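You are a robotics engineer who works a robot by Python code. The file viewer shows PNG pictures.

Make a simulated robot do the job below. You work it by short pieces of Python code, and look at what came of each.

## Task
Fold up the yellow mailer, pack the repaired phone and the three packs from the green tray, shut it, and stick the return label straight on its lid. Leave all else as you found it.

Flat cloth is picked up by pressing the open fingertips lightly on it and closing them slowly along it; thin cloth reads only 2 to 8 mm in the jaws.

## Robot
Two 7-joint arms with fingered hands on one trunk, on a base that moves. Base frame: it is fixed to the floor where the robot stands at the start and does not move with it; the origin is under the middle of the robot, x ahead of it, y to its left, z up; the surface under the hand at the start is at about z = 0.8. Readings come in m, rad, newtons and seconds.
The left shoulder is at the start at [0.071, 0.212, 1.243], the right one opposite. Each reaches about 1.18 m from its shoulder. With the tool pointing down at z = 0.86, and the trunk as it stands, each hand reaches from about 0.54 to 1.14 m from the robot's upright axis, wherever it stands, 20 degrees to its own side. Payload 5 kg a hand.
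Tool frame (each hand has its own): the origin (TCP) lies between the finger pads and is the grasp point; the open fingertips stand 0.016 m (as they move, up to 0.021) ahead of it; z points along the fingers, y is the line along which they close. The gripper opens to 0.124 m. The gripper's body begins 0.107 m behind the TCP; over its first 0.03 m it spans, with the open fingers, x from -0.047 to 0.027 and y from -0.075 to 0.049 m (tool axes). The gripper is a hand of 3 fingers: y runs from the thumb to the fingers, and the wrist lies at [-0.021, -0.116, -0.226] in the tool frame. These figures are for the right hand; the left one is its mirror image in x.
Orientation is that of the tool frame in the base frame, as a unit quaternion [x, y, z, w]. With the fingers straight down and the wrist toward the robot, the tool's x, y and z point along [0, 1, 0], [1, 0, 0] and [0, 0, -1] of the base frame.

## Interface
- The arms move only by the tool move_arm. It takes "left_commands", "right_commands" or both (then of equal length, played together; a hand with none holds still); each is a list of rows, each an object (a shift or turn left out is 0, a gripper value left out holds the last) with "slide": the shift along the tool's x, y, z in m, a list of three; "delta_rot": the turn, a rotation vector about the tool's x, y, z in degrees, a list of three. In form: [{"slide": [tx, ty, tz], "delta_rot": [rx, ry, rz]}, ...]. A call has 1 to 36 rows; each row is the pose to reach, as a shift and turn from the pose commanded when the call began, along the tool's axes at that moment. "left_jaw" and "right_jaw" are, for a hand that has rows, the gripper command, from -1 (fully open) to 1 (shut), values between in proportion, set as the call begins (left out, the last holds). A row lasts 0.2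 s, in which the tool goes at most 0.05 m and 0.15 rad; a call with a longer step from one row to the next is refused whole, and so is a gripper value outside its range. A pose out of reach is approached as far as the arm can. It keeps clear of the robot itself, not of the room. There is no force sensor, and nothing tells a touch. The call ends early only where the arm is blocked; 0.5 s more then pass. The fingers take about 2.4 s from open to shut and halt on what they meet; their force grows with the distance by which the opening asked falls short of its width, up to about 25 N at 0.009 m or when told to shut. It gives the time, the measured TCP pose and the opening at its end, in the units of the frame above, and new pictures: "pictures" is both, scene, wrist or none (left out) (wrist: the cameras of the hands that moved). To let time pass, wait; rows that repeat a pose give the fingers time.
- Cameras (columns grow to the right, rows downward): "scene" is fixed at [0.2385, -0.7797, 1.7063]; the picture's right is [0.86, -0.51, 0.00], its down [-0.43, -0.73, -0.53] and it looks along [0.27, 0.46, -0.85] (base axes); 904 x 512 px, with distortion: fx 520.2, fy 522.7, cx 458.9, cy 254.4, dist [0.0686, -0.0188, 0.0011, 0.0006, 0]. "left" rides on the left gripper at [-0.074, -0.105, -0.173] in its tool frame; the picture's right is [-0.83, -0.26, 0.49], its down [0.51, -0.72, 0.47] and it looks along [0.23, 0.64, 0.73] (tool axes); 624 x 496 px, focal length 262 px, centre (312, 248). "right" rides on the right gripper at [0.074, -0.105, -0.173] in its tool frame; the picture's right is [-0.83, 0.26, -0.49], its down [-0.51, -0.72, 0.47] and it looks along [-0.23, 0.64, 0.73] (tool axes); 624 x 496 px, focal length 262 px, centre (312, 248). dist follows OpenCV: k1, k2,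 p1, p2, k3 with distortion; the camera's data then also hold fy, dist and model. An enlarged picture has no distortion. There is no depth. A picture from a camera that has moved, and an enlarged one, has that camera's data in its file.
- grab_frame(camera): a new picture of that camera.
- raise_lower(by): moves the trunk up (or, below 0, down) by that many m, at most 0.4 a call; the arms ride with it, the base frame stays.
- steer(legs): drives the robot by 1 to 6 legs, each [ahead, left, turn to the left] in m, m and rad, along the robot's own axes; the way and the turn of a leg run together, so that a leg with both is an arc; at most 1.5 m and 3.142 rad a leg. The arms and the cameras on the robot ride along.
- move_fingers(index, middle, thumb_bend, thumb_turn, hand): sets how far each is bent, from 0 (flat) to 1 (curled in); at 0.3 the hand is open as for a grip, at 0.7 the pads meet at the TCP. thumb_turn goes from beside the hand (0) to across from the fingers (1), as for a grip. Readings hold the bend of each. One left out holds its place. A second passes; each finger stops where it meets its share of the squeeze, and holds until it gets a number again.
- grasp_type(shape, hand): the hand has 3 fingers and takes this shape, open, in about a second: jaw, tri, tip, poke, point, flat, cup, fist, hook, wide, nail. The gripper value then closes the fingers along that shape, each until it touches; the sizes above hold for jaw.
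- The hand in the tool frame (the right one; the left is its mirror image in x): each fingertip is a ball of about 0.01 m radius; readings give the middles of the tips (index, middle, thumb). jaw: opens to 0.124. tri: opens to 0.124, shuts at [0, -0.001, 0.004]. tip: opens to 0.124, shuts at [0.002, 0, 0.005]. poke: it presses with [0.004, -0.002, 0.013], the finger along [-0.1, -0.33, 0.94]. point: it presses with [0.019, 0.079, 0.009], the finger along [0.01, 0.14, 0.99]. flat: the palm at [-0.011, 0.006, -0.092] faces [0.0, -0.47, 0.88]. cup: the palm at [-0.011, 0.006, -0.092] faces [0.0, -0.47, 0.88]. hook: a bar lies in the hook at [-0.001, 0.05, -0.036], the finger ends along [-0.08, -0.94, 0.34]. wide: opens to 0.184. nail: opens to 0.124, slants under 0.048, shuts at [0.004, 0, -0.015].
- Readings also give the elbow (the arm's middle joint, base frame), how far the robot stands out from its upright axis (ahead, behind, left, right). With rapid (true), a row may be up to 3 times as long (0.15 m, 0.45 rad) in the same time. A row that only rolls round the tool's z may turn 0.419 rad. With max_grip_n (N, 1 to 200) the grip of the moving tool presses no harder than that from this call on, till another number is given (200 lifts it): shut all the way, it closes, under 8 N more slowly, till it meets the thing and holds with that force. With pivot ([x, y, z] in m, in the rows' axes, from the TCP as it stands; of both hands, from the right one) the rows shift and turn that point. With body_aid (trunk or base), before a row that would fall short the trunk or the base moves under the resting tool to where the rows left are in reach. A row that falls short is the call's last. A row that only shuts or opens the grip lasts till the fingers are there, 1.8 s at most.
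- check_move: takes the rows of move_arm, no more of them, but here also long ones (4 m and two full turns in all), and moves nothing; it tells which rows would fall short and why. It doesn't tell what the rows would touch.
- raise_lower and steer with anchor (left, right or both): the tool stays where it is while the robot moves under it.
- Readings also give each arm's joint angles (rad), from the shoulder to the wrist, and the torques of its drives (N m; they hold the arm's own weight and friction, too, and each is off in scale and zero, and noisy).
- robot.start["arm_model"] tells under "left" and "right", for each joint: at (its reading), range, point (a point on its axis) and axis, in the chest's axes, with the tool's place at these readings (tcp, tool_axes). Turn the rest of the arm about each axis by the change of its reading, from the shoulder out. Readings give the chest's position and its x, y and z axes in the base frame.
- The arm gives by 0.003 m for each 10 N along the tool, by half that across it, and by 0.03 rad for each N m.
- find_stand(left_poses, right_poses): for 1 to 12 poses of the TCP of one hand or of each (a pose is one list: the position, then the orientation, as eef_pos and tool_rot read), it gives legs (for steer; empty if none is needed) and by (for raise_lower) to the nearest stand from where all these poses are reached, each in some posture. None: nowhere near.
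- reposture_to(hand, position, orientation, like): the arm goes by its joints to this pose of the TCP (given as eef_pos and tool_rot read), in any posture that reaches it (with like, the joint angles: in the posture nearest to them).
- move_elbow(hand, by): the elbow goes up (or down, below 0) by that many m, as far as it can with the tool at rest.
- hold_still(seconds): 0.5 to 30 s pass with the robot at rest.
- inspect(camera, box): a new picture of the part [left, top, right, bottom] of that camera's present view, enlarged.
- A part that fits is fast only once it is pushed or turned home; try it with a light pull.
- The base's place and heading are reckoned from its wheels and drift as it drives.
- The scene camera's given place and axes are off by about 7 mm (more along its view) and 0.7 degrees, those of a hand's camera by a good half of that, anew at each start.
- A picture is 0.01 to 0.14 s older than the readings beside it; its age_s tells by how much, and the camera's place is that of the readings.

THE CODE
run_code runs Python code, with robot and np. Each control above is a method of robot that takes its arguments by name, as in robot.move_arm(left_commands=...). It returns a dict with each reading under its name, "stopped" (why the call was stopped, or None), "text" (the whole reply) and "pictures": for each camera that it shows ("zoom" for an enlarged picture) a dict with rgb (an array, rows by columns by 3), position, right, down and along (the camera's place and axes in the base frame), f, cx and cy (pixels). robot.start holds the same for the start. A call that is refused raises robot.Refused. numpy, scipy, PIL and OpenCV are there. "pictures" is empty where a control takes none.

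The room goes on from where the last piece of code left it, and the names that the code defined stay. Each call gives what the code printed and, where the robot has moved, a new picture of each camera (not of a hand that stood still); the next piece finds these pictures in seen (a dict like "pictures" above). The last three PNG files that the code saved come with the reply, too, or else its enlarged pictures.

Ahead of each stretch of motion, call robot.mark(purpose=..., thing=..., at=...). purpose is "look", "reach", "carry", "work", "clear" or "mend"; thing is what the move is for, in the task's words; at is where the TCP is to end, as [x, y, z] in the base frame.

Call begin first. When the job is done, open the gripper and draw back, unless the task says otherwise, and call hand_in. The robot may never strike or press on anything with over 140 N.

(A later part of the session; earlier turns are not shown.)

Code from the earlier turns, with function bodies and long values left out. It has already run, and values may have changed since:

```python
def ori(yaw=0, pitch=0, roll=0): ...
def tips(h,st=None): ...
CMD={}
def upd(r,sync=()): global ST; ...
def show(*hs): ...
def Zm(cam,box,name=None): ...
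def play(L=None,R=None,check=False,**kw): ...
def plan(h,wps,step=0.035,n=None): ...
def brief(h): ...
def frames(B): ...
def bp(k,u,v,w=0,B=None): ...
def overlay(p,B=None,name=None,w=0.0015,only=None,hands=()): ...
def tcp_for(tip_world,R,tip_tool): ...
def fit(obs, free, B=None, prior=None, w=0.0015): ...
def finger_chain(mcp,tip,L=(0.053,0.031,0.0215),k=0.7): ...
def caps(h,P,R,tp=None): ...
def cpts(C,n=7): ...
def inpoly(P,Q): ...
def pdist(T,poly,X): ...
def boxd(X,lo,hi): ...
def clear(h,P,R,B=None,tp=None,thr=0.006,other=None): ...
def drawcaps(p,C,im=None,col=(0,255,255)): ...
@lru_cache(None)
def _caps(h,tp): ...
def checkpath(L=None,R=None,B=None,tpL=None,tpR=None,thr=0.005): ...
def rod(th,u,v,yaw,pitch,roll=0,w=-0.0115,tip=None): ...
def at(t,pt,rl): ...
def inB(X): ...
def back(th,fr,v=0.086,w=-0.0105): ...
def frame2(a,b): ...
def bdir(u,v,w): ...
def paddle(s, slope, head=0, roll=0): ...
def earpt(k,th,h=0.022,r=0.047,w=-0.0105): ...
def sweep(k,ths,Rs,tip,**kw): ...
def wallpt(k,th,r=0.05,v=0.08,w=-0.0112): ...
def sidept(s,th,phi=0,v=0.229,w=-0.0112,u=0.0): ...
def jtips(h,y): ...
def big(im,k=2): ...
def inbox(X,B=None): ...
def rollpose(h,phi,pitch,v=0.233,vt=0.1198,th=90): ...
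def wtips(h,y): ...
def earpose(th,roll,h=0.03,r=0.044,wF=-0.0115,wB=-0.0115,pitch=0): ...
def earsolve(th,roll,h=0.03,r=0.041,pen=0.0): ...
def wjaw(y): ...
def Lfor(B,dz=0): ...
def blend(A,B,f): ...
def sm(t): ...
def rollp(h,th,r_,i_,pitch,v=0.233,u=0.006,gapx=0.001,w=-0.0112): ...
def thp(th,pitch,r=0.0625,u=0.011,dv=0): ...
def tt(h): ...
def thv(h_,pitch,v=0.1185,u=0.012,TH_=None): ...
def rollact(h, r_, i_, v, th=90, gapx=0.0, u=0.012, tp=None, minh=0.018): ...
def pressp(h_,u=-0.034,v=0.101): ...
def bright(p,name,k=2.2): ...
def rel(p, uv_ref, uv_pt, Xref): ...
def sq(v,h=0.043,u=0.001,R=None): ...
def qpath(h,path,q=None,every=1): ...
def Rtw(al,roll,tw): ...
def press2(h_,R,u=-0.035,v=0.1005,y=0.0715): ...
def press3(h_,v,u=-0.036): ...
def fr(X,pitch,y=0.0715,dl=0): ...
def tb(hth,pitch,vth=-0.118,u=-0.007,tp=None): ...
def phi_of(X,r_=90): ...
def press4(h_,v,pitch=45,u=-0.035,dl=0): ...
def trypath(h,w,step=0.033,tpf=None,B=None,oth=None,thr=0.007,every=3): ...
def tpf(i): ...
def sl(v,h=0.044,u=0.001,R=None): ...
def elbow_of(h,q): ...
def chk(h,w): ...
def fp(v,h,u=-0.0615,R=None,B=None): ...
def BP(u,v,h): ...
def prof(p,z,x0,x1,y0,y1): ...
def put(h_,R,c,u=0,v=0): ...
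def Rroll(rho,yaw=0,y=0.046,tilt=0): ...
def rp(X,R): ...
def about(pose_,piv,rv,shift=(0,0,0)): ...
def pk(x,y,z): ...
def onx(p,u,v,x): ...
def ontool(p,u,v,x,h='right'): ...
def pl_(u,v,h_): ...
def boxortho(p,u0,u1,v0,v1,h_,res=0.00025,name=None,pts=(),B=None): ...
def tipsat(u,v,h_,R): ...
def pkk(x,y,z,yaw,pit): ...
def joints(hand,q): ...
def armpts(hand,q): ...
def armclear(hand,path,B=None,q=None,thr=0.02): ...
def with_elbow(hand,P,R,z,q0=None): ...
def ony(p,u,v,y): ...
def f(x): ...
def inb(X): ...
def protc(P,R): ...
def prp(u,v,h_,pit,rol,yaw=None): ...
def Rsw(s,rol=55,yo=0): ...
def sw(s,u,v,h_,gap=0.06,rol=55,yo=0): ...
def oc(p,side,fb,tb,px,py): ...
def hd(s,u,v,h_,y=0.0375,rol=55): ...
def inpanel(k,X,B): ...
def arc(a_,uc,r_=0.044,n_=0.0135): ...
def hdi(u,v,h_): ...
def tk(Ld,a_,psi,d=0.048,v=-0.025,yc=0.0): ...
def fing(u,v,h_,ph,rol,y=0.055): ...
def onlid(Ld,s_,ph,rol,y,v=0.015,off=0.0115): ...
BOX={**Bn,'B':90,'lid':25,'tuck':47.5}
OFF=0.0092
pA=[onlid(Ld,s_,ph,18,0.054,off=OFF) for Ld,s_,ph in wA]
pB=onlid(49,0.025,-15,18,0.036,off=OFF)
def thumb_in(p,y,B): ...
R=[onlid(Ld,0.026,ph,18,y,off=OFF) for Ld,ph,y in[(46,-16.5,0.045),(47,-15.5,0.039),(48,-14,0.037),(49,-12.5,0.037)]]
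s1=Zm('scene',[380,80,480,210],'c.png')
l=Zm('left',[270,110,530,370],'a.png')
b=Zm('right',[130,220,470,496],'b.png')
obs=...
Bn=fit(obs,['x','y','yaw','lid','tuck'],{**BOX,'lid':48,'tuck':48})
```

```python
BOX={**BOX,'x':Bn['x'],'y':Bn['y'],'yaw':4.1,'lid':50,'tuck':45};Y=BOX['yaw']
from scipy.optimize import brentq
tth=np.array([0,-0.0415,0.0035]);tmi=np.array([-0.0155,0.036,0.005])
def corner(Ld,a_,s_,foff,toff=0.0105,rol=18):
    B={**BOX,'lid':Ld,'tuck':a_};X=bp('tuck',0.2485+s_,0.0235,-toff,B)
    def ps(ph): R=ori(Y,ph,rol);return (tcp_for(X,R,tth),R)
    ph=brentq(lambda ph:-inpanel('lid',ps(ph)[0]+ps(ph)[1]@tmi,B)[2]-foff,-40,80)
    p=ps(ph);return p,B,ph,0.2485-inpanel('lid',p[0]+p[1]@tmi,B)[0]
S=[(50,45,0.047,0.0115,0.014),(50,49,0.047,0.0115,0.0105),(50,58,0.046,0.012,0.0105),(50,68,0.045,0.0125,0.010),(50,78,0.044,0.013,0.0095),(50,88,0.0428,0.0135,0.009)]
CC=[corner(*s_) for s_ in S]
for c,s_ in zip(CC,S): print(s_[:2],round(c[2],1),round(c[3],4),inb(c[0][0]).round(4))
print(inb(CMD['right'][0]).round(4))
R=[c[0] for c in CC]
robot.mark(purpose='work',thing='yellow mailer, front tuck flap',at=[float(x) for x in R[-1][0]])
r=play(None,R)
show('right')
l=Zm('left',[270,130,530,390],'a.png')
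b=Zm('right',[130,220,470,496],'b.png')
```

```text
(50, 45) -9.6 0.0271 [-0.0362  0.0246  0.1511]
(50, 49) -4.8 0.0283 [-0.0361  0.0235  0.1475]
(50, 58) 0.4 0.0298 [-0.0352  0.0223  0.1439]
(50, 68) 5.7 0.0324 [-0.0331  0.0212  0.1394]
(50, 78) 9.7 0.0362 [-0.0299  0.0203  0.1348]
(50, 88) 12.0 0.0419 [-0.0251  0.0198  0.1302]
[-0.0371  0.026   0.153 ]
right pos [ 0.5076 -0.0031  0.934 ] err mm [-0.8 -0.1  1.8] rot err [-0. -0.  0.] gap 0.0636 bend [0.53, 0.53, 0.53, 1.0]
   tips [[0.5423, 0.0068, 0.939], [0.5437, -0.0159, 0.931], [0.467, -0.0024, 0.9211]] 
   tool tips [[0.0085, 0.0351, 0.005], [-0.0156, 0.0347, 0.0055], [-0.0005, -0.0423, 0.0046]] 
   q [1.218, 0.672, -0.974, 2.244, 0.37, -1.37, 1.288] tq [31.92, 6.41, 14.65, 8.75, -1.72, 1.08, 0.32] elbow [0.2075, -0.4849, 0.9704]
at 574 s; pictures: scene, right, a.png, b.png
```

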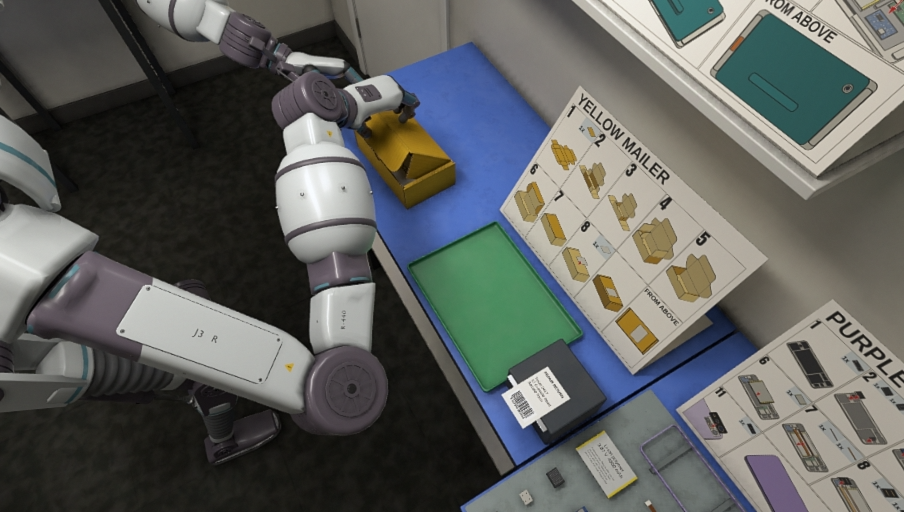

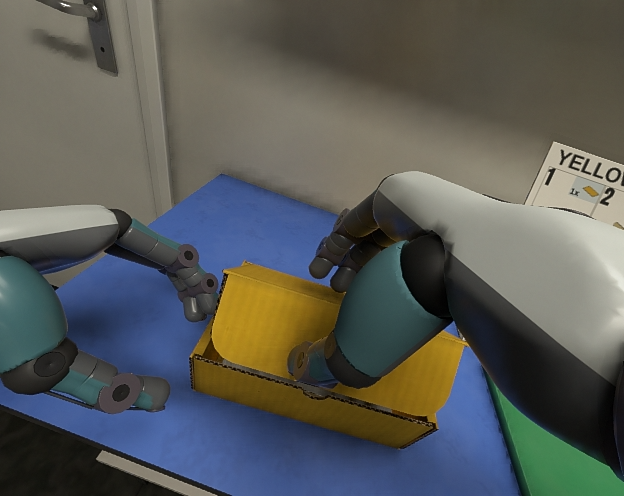

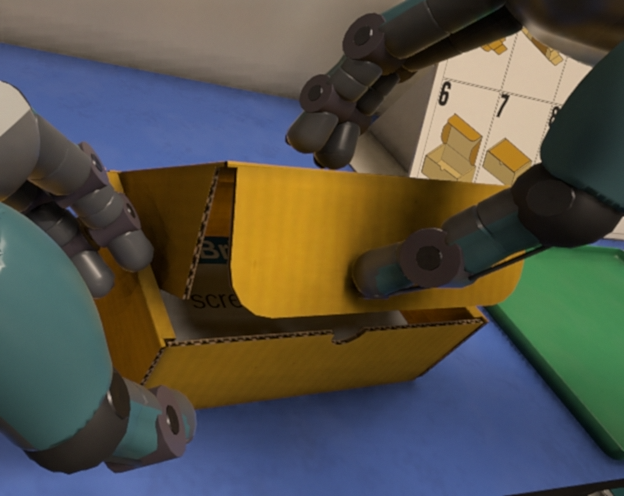

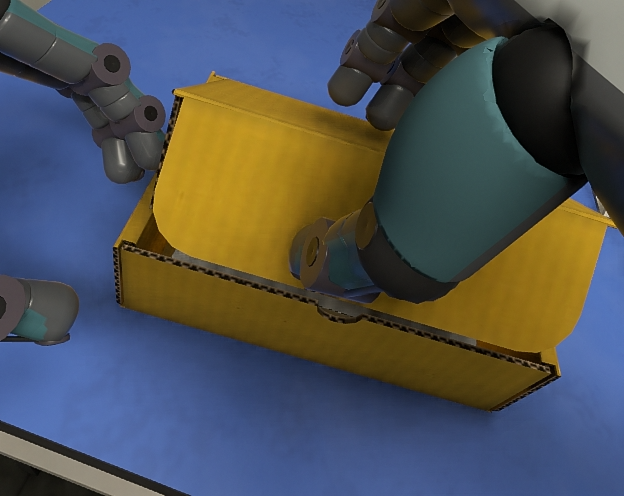

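```python
s1=Zm('scene',[380,100,480,220],'c.png')
obs=[(l,'lid',0.2485,0.0975,221,164,0),(l,'dL',0.2215,0.156,186,299,0),oc(l,'R','f','t',487,321),oc(l,'R','f','b',415,379),(l,'tuck',0.3105,0.076,270,318,0),oc(l,'L','f','t',162,346),
(b,'lid',0.2485,0.0975,174,91,-0.0015),(b,'lid',0.2485,-0.0975,613,225,-0.0015),(b,'tuck',0.3105,0.076,174,249,-0.0015),(b,'tuck',0.3105,-0.076,541,352,-0.0015),oc(b,'L','f','t',113,248),oc(b,'L','f','b',116,304),oc(b,'R','f','t',561,377),oc(b,'R','f','b',497,410)]
Bn=fit(obs,['x','y','yaw','lid','tuck'],{**BOX,'lid':50,'tuck':85})
print([inpanel('lid',t,Bn).round(4) for t in tips('right')[:2]],(inpanel('tuck',tips('right')[2],Bn)-[0.2485,0,0]).round(4))
def inb2(X,B): T=frames(B)['base'];return (np.asarray(X)-T[:3,3])@T[:3,:3]
print('tip',inb2(bp('tuck',0.3105,0,-0.0015,Bn),Bn).round(4))
overlay(l,Bn,'a.png',only=['lid','tuck','dL','dR','B','F','oR']);overlay(b,Bn,'b.png',only=['lid','tuck','dL','dR','B','F','oR']);overlay(s1,Bn,'c.png',only=['lid','tuck','dL','dR','B','F','oR'])
```

```text
{'x': 0.5349, 'y': -0.0199, 'yaw': 4.4791, 'lid': 49.8732, 'tuck': 85.1832} res mm [1.2 1.2 1.8 0.8 1.1 0.2 1.1 2.6 3.5 4.1 0.7 2.7 1.5 3. ]
[array([ 0.2137,  0.026 , -0.0192]), array([ 0.2088,  0.0033, -0.0129])] [ 0.044   0.0228 -0.008 ]
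tip [-0.0743  0.      0.1019]
at 574 s; pictures: a.png, b.png, c.png
```

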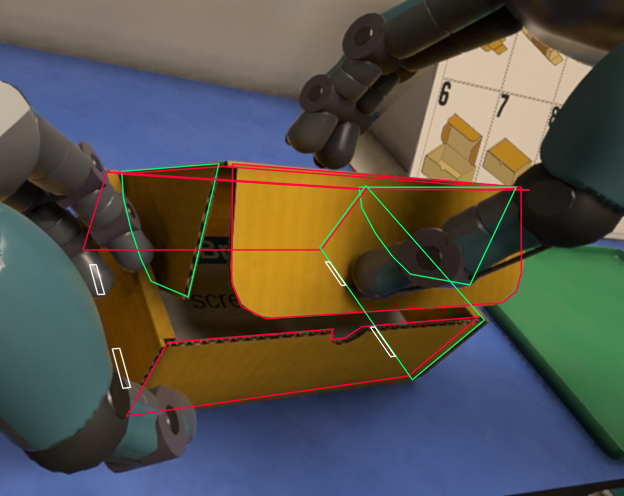

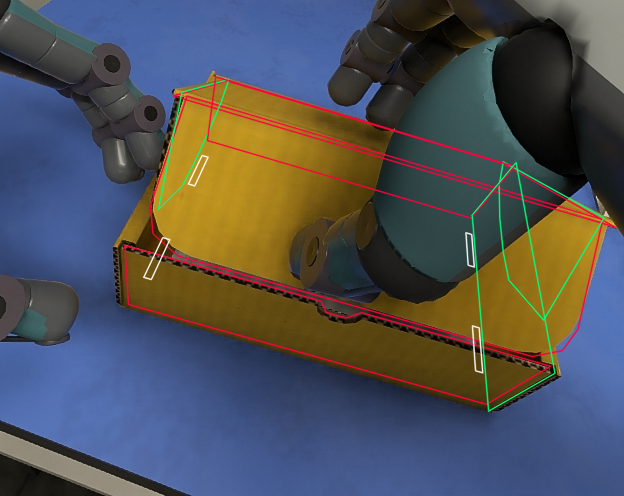

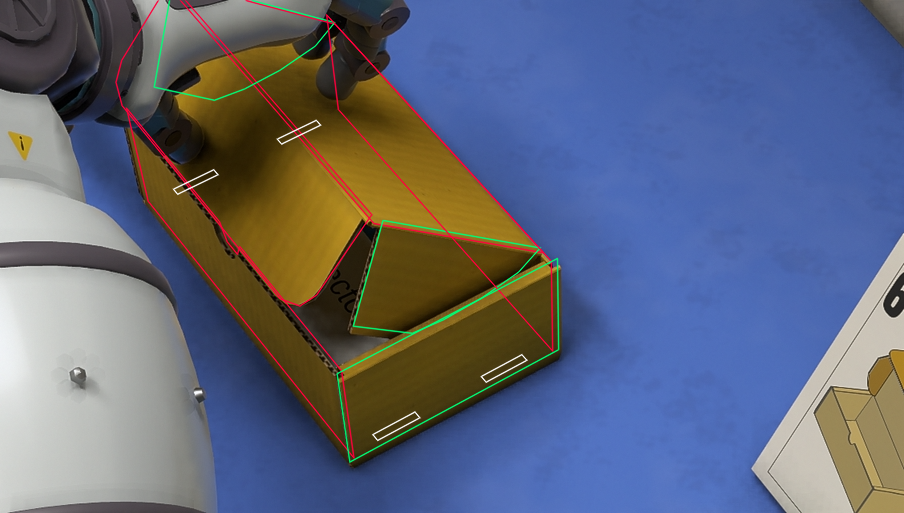

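```python
S=[(50.5,96,0.0425,0.0135,0.0085),(51.5,103,0.042,0.014,0.008),(53,108,0.0415,0.014,0.008),(54.5,111,0.041,0.014,0.008)]
CC=[corner(*s_) for s_ in S]
for c,s_ in zip(CC,S): print(s_[:2],round(c[2],1),round(c[3],4),inb(c[0][0]).round(4),inb(bp('tuck',0.3105,0,-0.0015,c[1])).round(4))
R=[c[0] for c in CC]
r=play(None,R)
show('right')
l=Zm('left',[270,130,530,390],'a.png')
b=Zm('right',[130,220,470,496],'b.png')
s1=Zm('scene',[380,100,480,220],'c.png')
```

```text
(50.5, 96) 13.5 0.0474 [-0.0213  0.0195  0.1254] [-0.0658 -0.      0.0928]
(51.5, 103) 14.7 0.0528 [-0.0177  0.0192  0.1209] [-0.0597 -0.      0.0868]
(53, 108) 15.4 0.0571 [-0.0155  0.019   0.1167] [-0.0551  0.      0.0815]
(54.5, 111) 16.1 0.0598 [-0.0145  0.0189  0.1136] [-0.0524  0.      0.0775]
right pos [ 0.5178 -0.0034  0.9158] err mm [-1.3 -0.3  0.2] rot err [ 0.   0.2 -0.1] gap 0.0581 bend [0.53, 0.53, 0.56, 1.0]
   tips [[0.5524, 0.0056, 0.923], [0.5557, -0.0173, 0.9166], [0.4844, -0.0017, 0.9031]] 
   tool tips [[0.0085, 0.0351, 0.005], [-0.0154, 0.037, 0.0045], [-0.0001, -0.0356, 0.0037]] 
   q [1.18, 0.675, -1.0, 2.229, 0.25, -1.311, 1.321] tq [30.35, 7.39, 14.19, 7.93, -1.52, 0.77, 0.25] elbow [0.1939, -0.4858, 0.9627]
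at 575 s; pictures: scene, right, a.png, b.png, c.png
```

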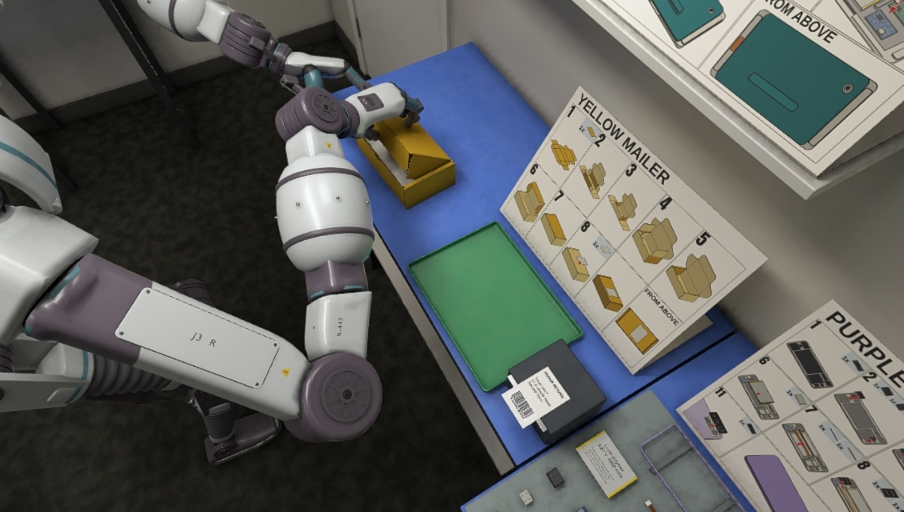

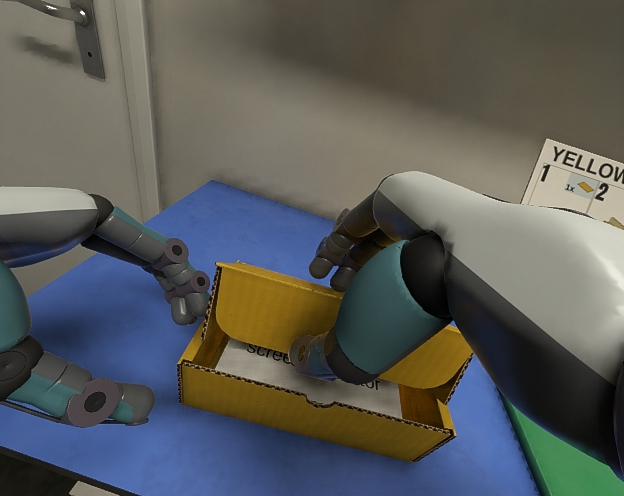

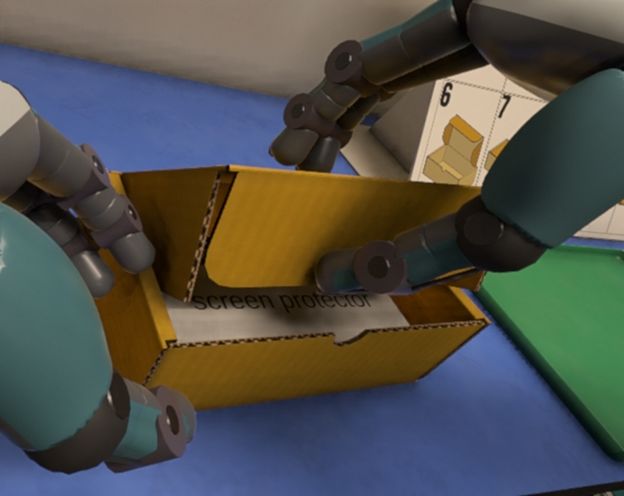

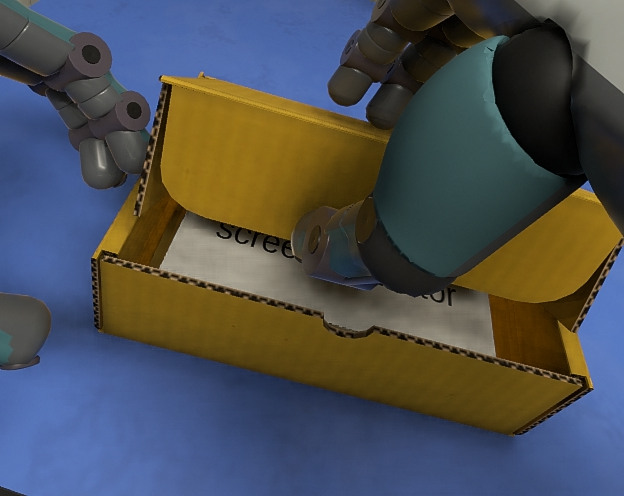

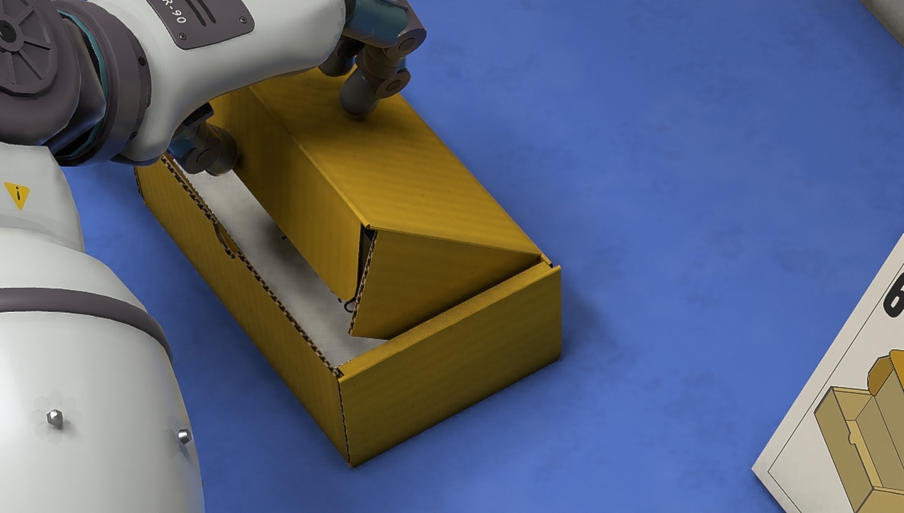

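```python
obs=[(l,'lid',0.2485,0.0975,221,167,0),(l,'dL',0.2215,0.156,188,301,0),oc(l,'R','f','t',489,321),oc(l,'R','f','b',417,380),(l,'tuck',0.3105,0.076,228,288,0),oc(l,'L','f','t',163,347),
(b,'lid',0.2485,0.0975,160,78,-0.0015),(b,'tuck',0.3105,0.076,188,211,-0.0015),(b,'tuck',0.3105,-0.076,548,303,-0.0015),oc(b,'L','f','t',91,259),oc(b,'L','f','b',96,328),oc(b,'R','f','t',593,389),oc(b,'R','f','b',519,435),
oc(s1,'R','f','t',342,378),oc(s1,'R','f','b',353,467),oc(s1,'R','b','b',560,359),oc(s1,'R','b','t',562,267),(s1,'lid',0.2485,-0.0975,371,226,-0.0015),(s1,'dR',0.2215,-0.156,351,336,0),(s1,'tuck',0.3105,-0.076,338,299,-0.0015)]
Bn=fit(obs,['x','y','yaw','lid','tuck'],{**BOX,'lid':52,'tuck':118})
print([inpanel('lid',t,Bn).round(4) for t in tips('right')[:2]],(inpanel('tuck',tips('right')[2],Bn)-[0.2485,0,0]).round(4))
print('tip',inb2(bp('tuck',0.3105,0,-0.0015,Bn),Bn).round(4),'thumb',inb2(tips('right')[2],Bn).round(4))
overlay(l,Bn,'a.png',only=['lid','tuck','F']);overlay(b,Bn,'b.png',only=['lid','tuck','F']);overlay(s1,Bn,'c.png',only=['lid','tuck','F','dR'])
```

```text
{'x': 0.535, 'y': -0.0215, 'yaw': 4.0332, 'lid': 50.9565, 'tuck': 119.4839} res mm [2.5 0.8 1.6 2.3 2.5 1.  1.5 2.5 9.6 2.  1.6 1.6 2.1 1.2 1.  1.5 1.6 1.7 2.1 0.4]
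[array([ 0.1957,  0.0258, -0.0146]), array([ 0.1904,  0.0028, -0.0106])] [ 0.0443  0.0234 -0.011 ]
tip [-0.0427  0.      0.0821] thumb [-0.0491  0.0234  0.1011]
at 575 s; pictures: a.png, b.png, c.png
```

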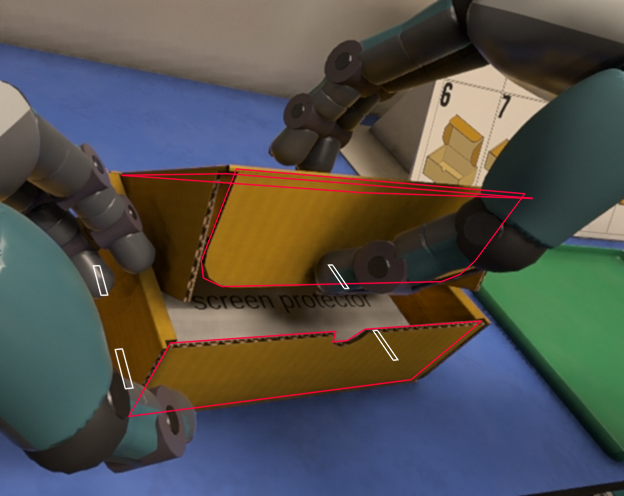

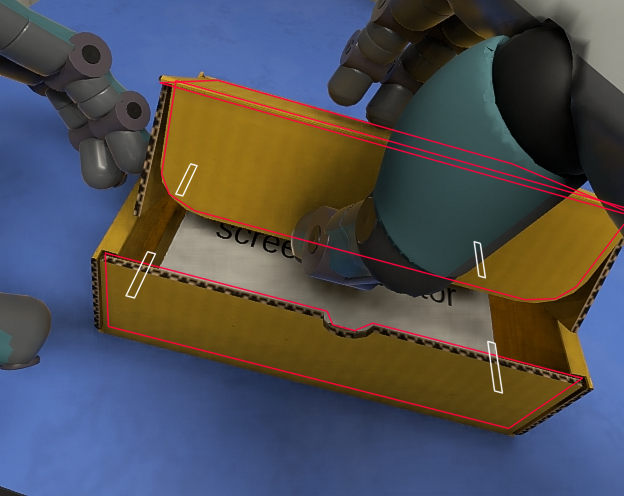

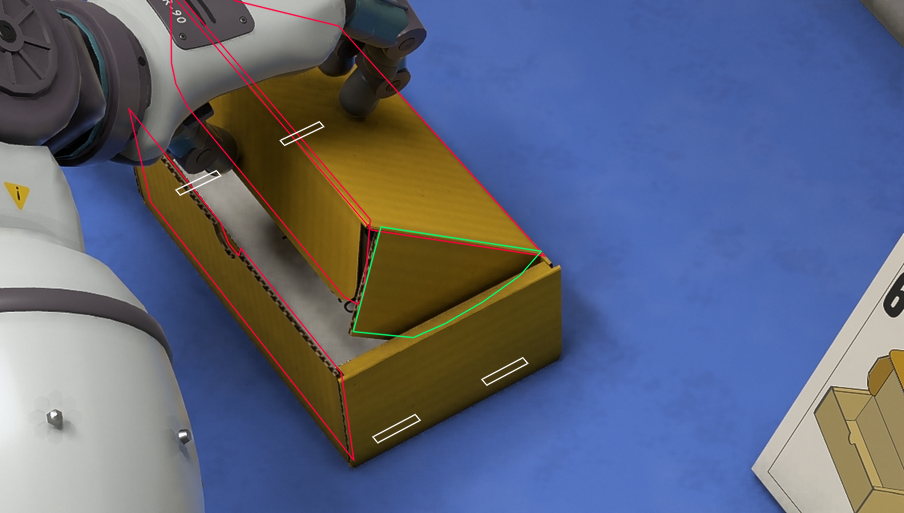

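```python
BOX={**BOX,'x':Bn['x'],'y':Bn['y'],'yaw':4.1};Y=BOX['yaw']
tth=np.array([0,-0.035,0.0037]);tmi=np.array([-0.0155,0.037,0.0047])
S=[(53.5,117,0.044,0.0105,0.0105),(56.5,115,0.044,0.010,0.0105),(59.5,113.5,0.0438,0.0095,0.0105),(62.5,112.5,0.0435,0.009,0.0105)]
CC=[corner(*s_) for s_ in S]
print(inb(CMD['right'][0]).round(4))
for c,s_ in zip(CC,S): print(s_[:2],round(c[2],1),round(c[3],4),inb(c[0][0]).round(4),inb(bp('tuck',0.3105,0,-0.0015,c[1])).round(4),inb(c[0][0]+c[0][1]@tth).round(4))
R=[c[0] for c in CC]
robot.mark(purpose='work',thing='yellow mailer, lid',at=[float(x) for x in R[-1][0]])
r=play(None,R)
show('right');print([inb(t).round(4) for t in tips('right')])
l=Zm('left',[270,130,530,390],'a.png')
b=Zm('right',[130,220,470,496],'b.png')
s1=Zm('scene',[380,100,480,220],'c.png')
```

```text
[-0.0146  0.0195  0.1136]
(53.5, 117) 19.6 0.0551 [-0.0201  0.0188  0.1116] [-0.0459 -0.      0.0779] [-0.0518  0.0235  0.0971]
(56.5, 115) 22.9 0.0531 [-0.0238  0.0182  0.1079] [-0.0484 -0.      0.0726] [-0.0546  0.0235  0.0917]
(59.5, 113.5) 25.7 0.0519 [-0.0269  0.0178  0.1038] [-0.0501 -0.      0.067 ] [-0.0568  0.0235  0.0862]
(62.5, 112.5) 28.2 0.0513 [-0.0292  0.0174  0.0993] [-0.051   0.      0.0613] [-0.0583  0.0235  0.0805]
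right pos [ 0.5065 -0.006   0.9004] err mm [ 1.9  0.3 -0.9] rot err [-0.3 -0.3  0.2] gap 0.0581 bend [0.53, 0.51, 0.56, 1.0]
   tips [[0.5393, 0.0009, 0.9148], [0.5441, -0.0214, 0.9091], [0.476, -0.0021, 0.8795]] 
   tool tips [[0.0085, 0.0351, 0.005], [-0.0147, 0.0385, 0.0052], [-0.0004, -0.0369, 0.0048]] 
   q [1.054, 0.686, -1.045, 2.278, -0.126, -1.251, 1.424] tq [25.06, 9.1, 13.44, 10.24, -1.29, -0.05, 0.15] elbow [0.1516, -0.4909, 0.9274]
[array([0.0059, 0.022 , 0.1128]), array([ 0.0091, -0.0005,  0.1071]), array([-0.0575,  0.0236,  0.0775])]
at 577 s; pictures: scene, right, a.png, b.png, c.png
```

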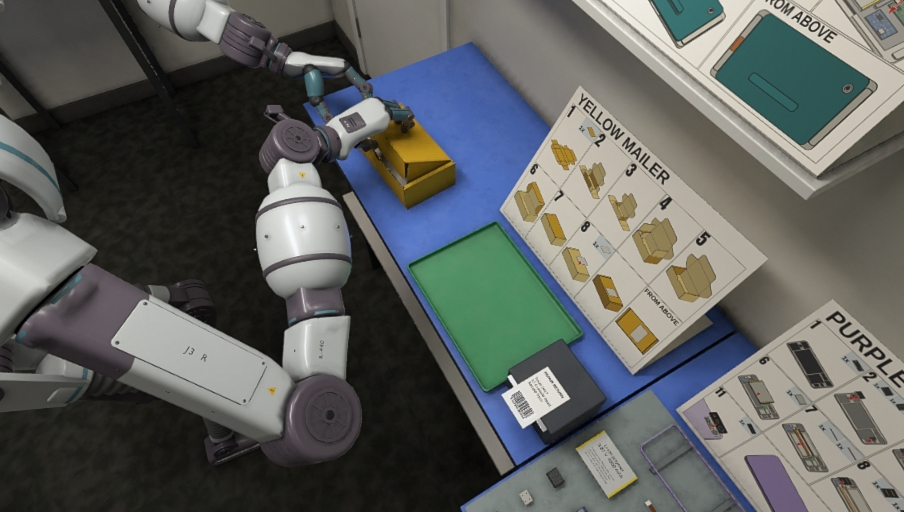

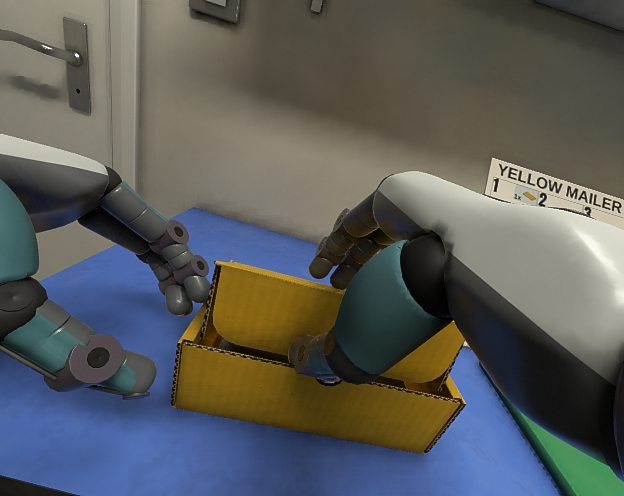

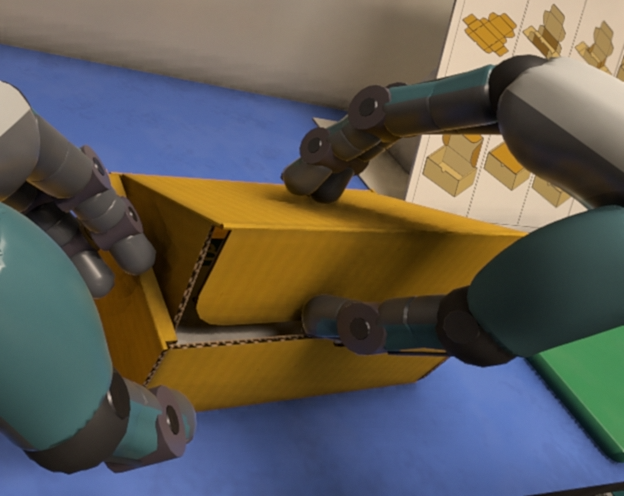

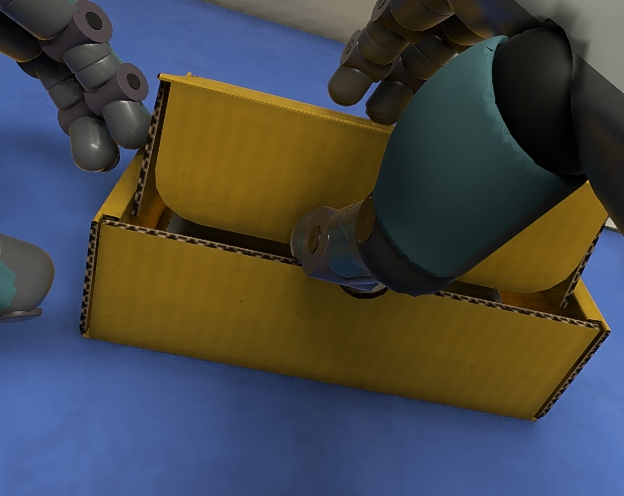

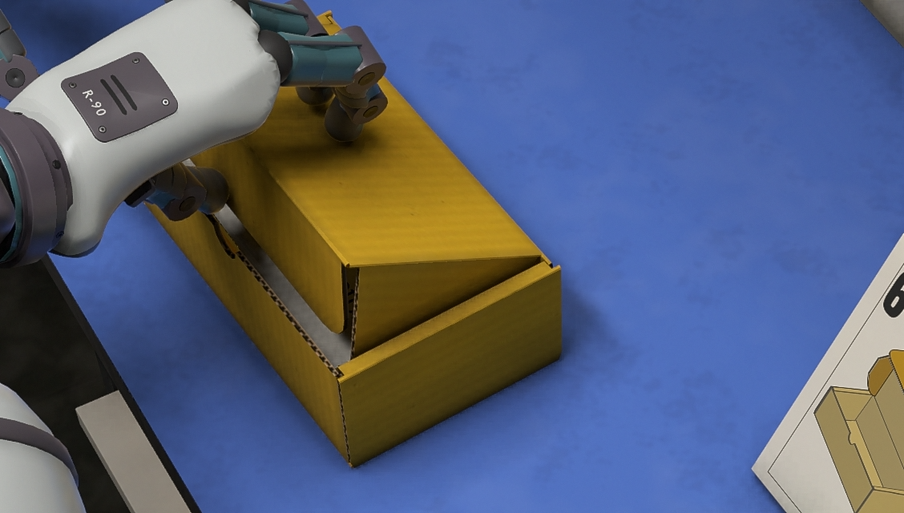

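```python
obs=[(l,'lid',0.2485,0.0975,217,226,0),oc(l,'R','f','b',417,380),(l,'tuck',0.3105,0.076,222,325,0),oc(l,'L','f','t',163,347),
(b,'lid',0.2485,0.0975,158,76,-0.0015),(b,'tuck',0.3105,0.076,184,218,-0.0015),(b,'tuck',0.3105,-0.076,530,293,-0.0015),oc(b,'L','f','t',92,222),oc(b,'L','f','b',81,335),oc(b,'R','f','t',610,332),oc(b,'R','f','b',538,420),
oc(s1,'R','f','t',342,378),oc(s1,'R','f','b',353,467),oc(s1,'R','b','b',560,359),oc(s1,'R','b','t',562,267),(s1,'lid',0.2485,-0.0975,352,266,-0.0015)]
Bn=fit(obs,['x','y','yaw','lid','tuck'],{**BOX,'lid':62,'tuck':112})
print([inpanel('lid',t,Bn).round(4) for t in tips('right')[:2]],(inpanel('tuck',tips('right')[2],Bn)-[0.2485,0,0]).round(4))
print('tip',inb2(bp('tuck',0.3105,0,-0.0015,Bn),Bn).round(4),'thumb',inb2(tips('right')[2],Bn).round(4))
overlay(l,Bn,'a.png',only=['lid','tuck','F']);overlay(s1,Bn,'c.png',only=['lid','tuck','F','dR'])
```

```text
{'x': 0.535, 'y': -0.021, 'yaw': 4.0776, 'lid': 61.4849, 'tuck': 113.9102} res mm [1.1 2.9 4.8 0.7 1.8 2.9 3.5 1.6 1.2 1.8 1.3 1.3 0.7 1.6 2.1 1.8]
[array([ 0.1998,  0.0215, -0.0128]), array([ 0.1943, -0.0011, -0.0093])] [ 0.0483  0.0231 -0.0106]
tip [-0.0495  0.      0.0631] thumb [-0.0575  0.0231  0.0775]
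at 577 s; pictures: a.png, c.png
```

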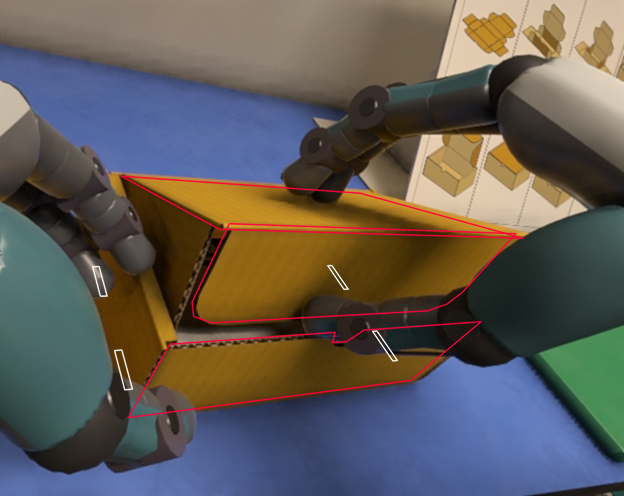

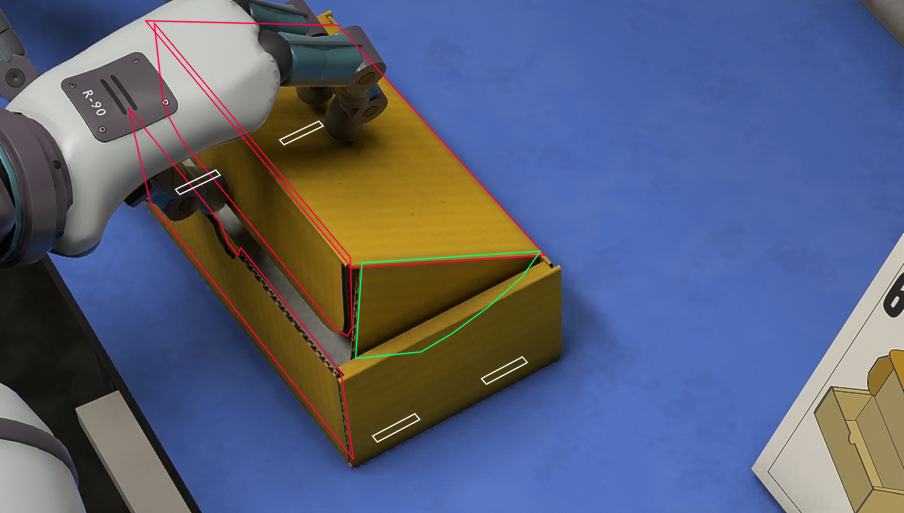

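```python
def fm_(u,v,h_,ph,rol=18):
    R=ori(Y,ph,rol);return (tcp_for(BP(u,v,h_),R,[-0.015,0.0385,0.005]),R)
print(inb(CMD['right'][0]+CMD['right'][1]@[-0.015,0.0385,0.005]).round(4))
R=[fm_(u,-0.0005,h_,ph) for u,h_,ph in[(0.003,0.1075,25.5),(-0.003,0.107,23),(-0.010,0.106,21.5),(-0.017,0.105,20.5),(-0.023,0.1035,20)]]
r=play(None,R)
show('right');print([inb(t).round(4) for t in tips('right')])
l=Zm('left',[270,130,530,390],'a.png')
b=Zm('right',[130,220,470,496],'b.png')
s1=Zm('scene',[380,100,480,220],'c.png')
```

```text
[ 0.0071 -0.0011  0.1078]
right pos [ 0.4737 -0.0106  0.9009] err mm [ 0.6 -1.1 -1.2] rot err [ 0.2 -0.4 -0. ] gap 0.0558 bend [0.53, 0.52, 0.57, 1.0]
   tips [[0.5078, -0.0023, 0.9107], [0.5127, -0.0244, 0.9044], [0.4433, -0.0076, 0.8867]] 
   tool tips [[0.0085, 0.0351, 0.005], [-0.0147, 0.0385, 0.0052], [0.0005, -0.0335, 0.0037]] 
   q [1.082, 0.717, -1.033, 2.334, 0.065, -1.314, 1.391] tq [25.93, 7.38, 13.09, 10.67, -0.78, 0.5, 0.07] elbow [0.1584, -0.5027, 0.943]
[array([-0.0257,  0.0211,  0.1087]), array([-0.0224, -0.0013,  0.1024]), array([-0.0905,  0.0204,  0.0847])]
at 579 s; pictures: scene, right, a.png, b.png, c.png
```

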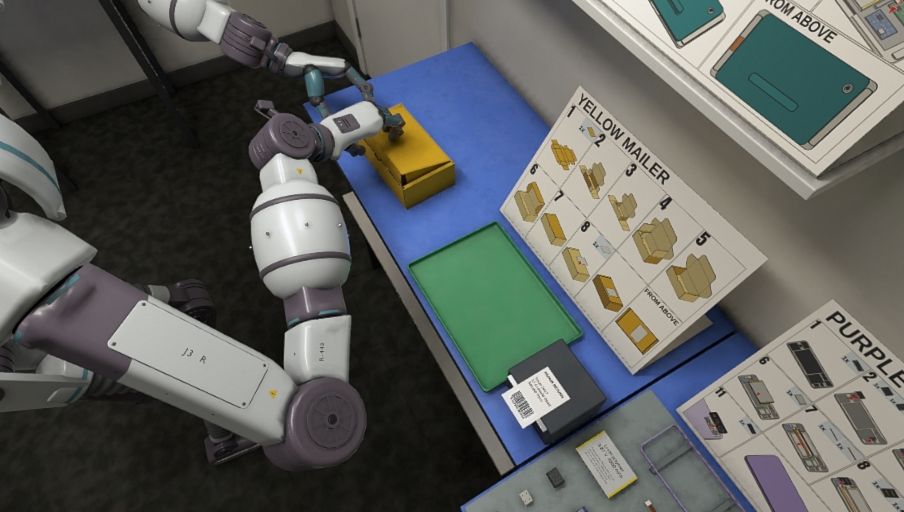

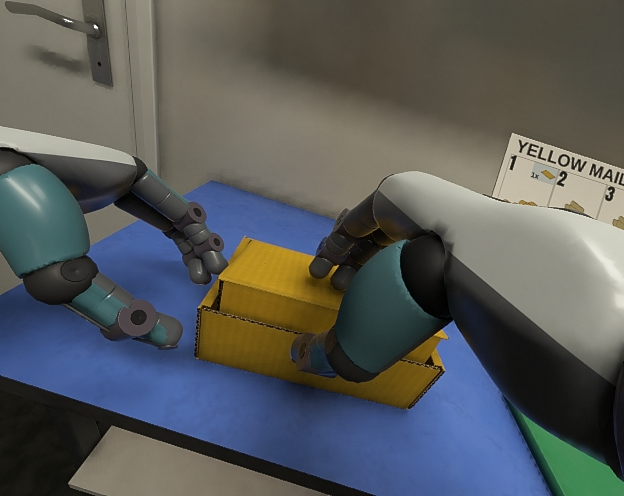

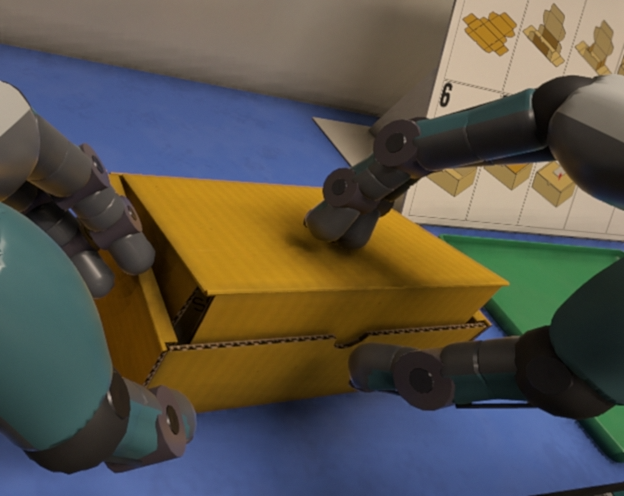

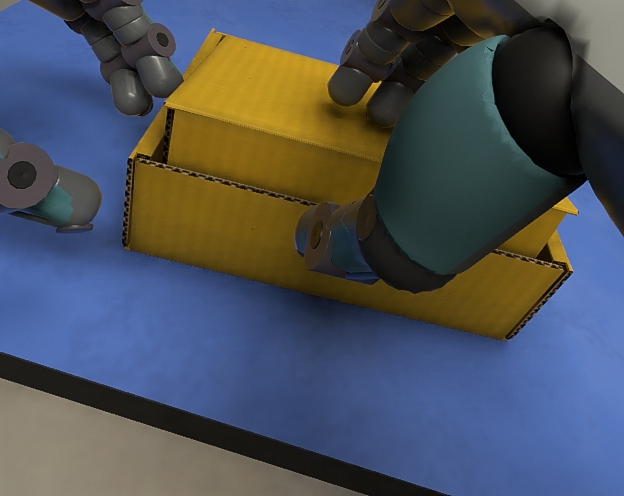

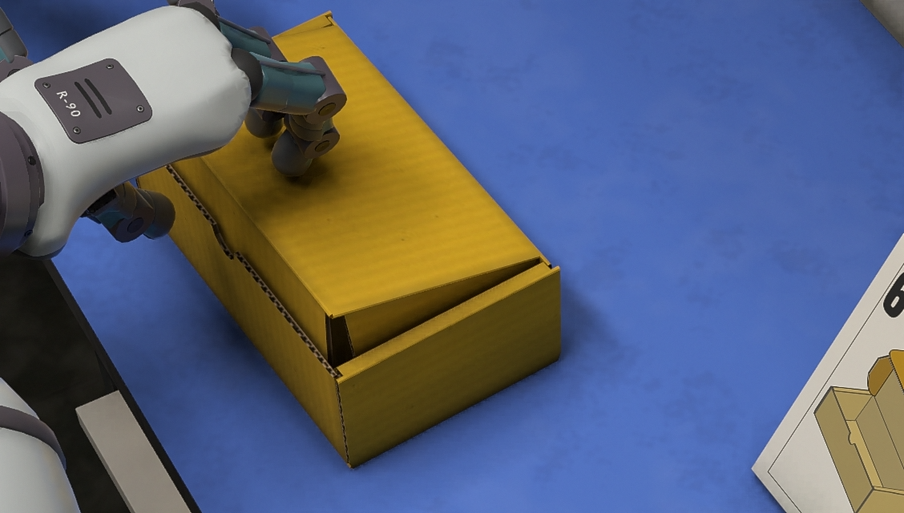

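```python
R=[fm_(u,-0.0005,h_,ph) for u,h_,ph in[(-0.026,0.099,20),(-0.029,0.093,20),(-0.031,0.087,20),(-0.0325,0.082,20),(-0.033,0.079,20)]]
robot.mark(purpose='work',thing='yellow mailer, lid',at=[float(x) for x in R[-1][0]])
r=play(None,R)
show('right');print([inb(t).round(4) for t in tips('right')])
l=Zm('left',[270,200,530,400],'a.png')
b=Zm('right',[150,200,470,456],'b.png')
s1=Zm('scene',[380,100,480,220],'c.png')
```

```text
right pos [ 0.4638 -0.0121  0.8768] err mm [ 0.7 -1.8 -0.8] rot err [ 0.2 -0.4 -0. ] gap 0.0558 bend [0.53, 0.53, 0.57, 1.0]
   tips [[0.4979, -0.0038, 0.8866], [0.5007, -0.0266, 0.8792], [0.4334, -0.0091, 0.8626]] 
   tool tips [[0.0085, 0.0351, 0.005], [-0.0156, 0.0362, 0.0053], [0.0005, -0.0335, 0.0037]] 
   q [1.031, 0.723, -1.047, 2.327, 0.007, -1.283, 1.403] tq [24.1, 8.85, 11.91, 10.93, -1.12, 0.48, 0.37] elbow [0.1417, -0.5069, 0.9299]
[array([-0.0357,  0.0203,  0.0846]), array([-0.0345, -0.0026,  0.0772]), array([-0.1005,  0.0196,  0.0606])]
at 580 s; pictures: scene, right, a.png, b.png, c.png
```

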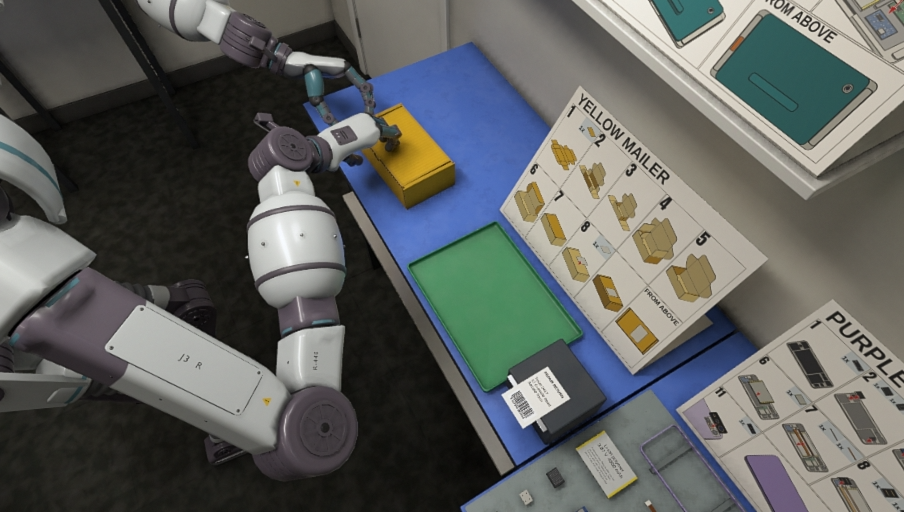

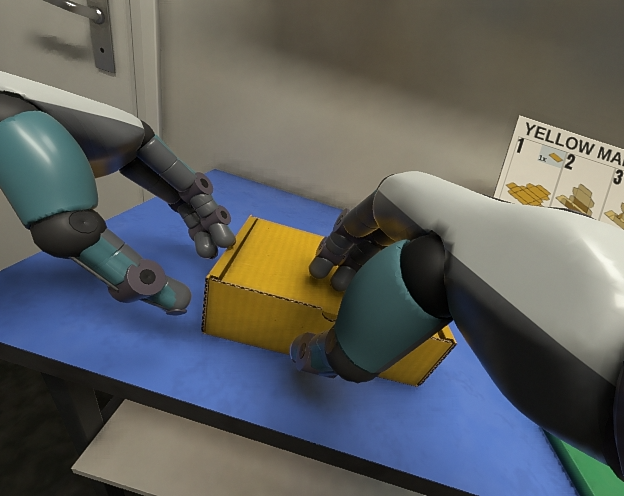

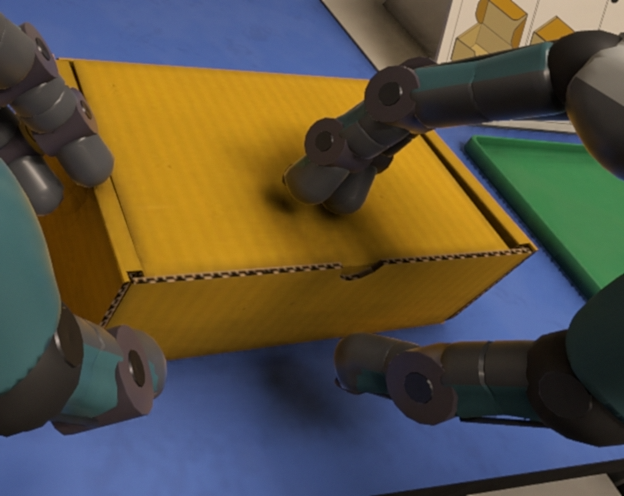

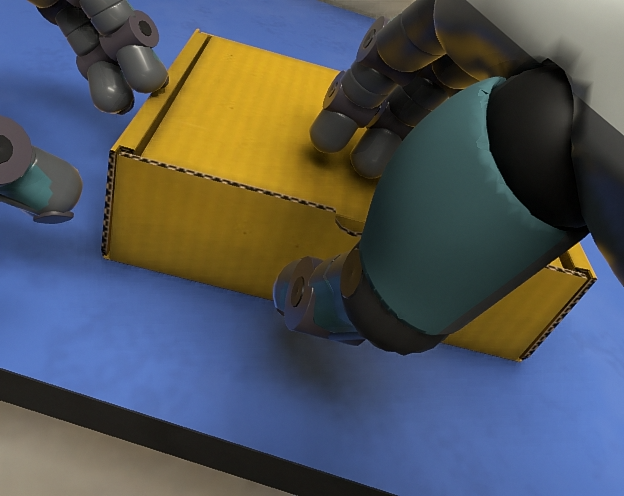

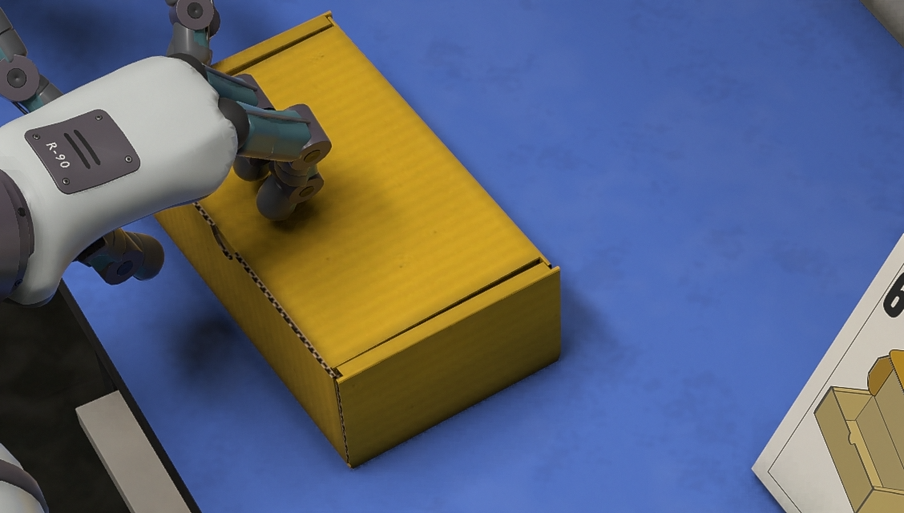

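```python
p1=Zm('scene',[485,330,615,455],'a.png')
p2=Zm('scene',[555,225,685,365],'b.png')
p3=Zm('left',[520,280,624,380],'c.png')
```

```text
at 580 s; pictures: a.png, b.png, c.png
```

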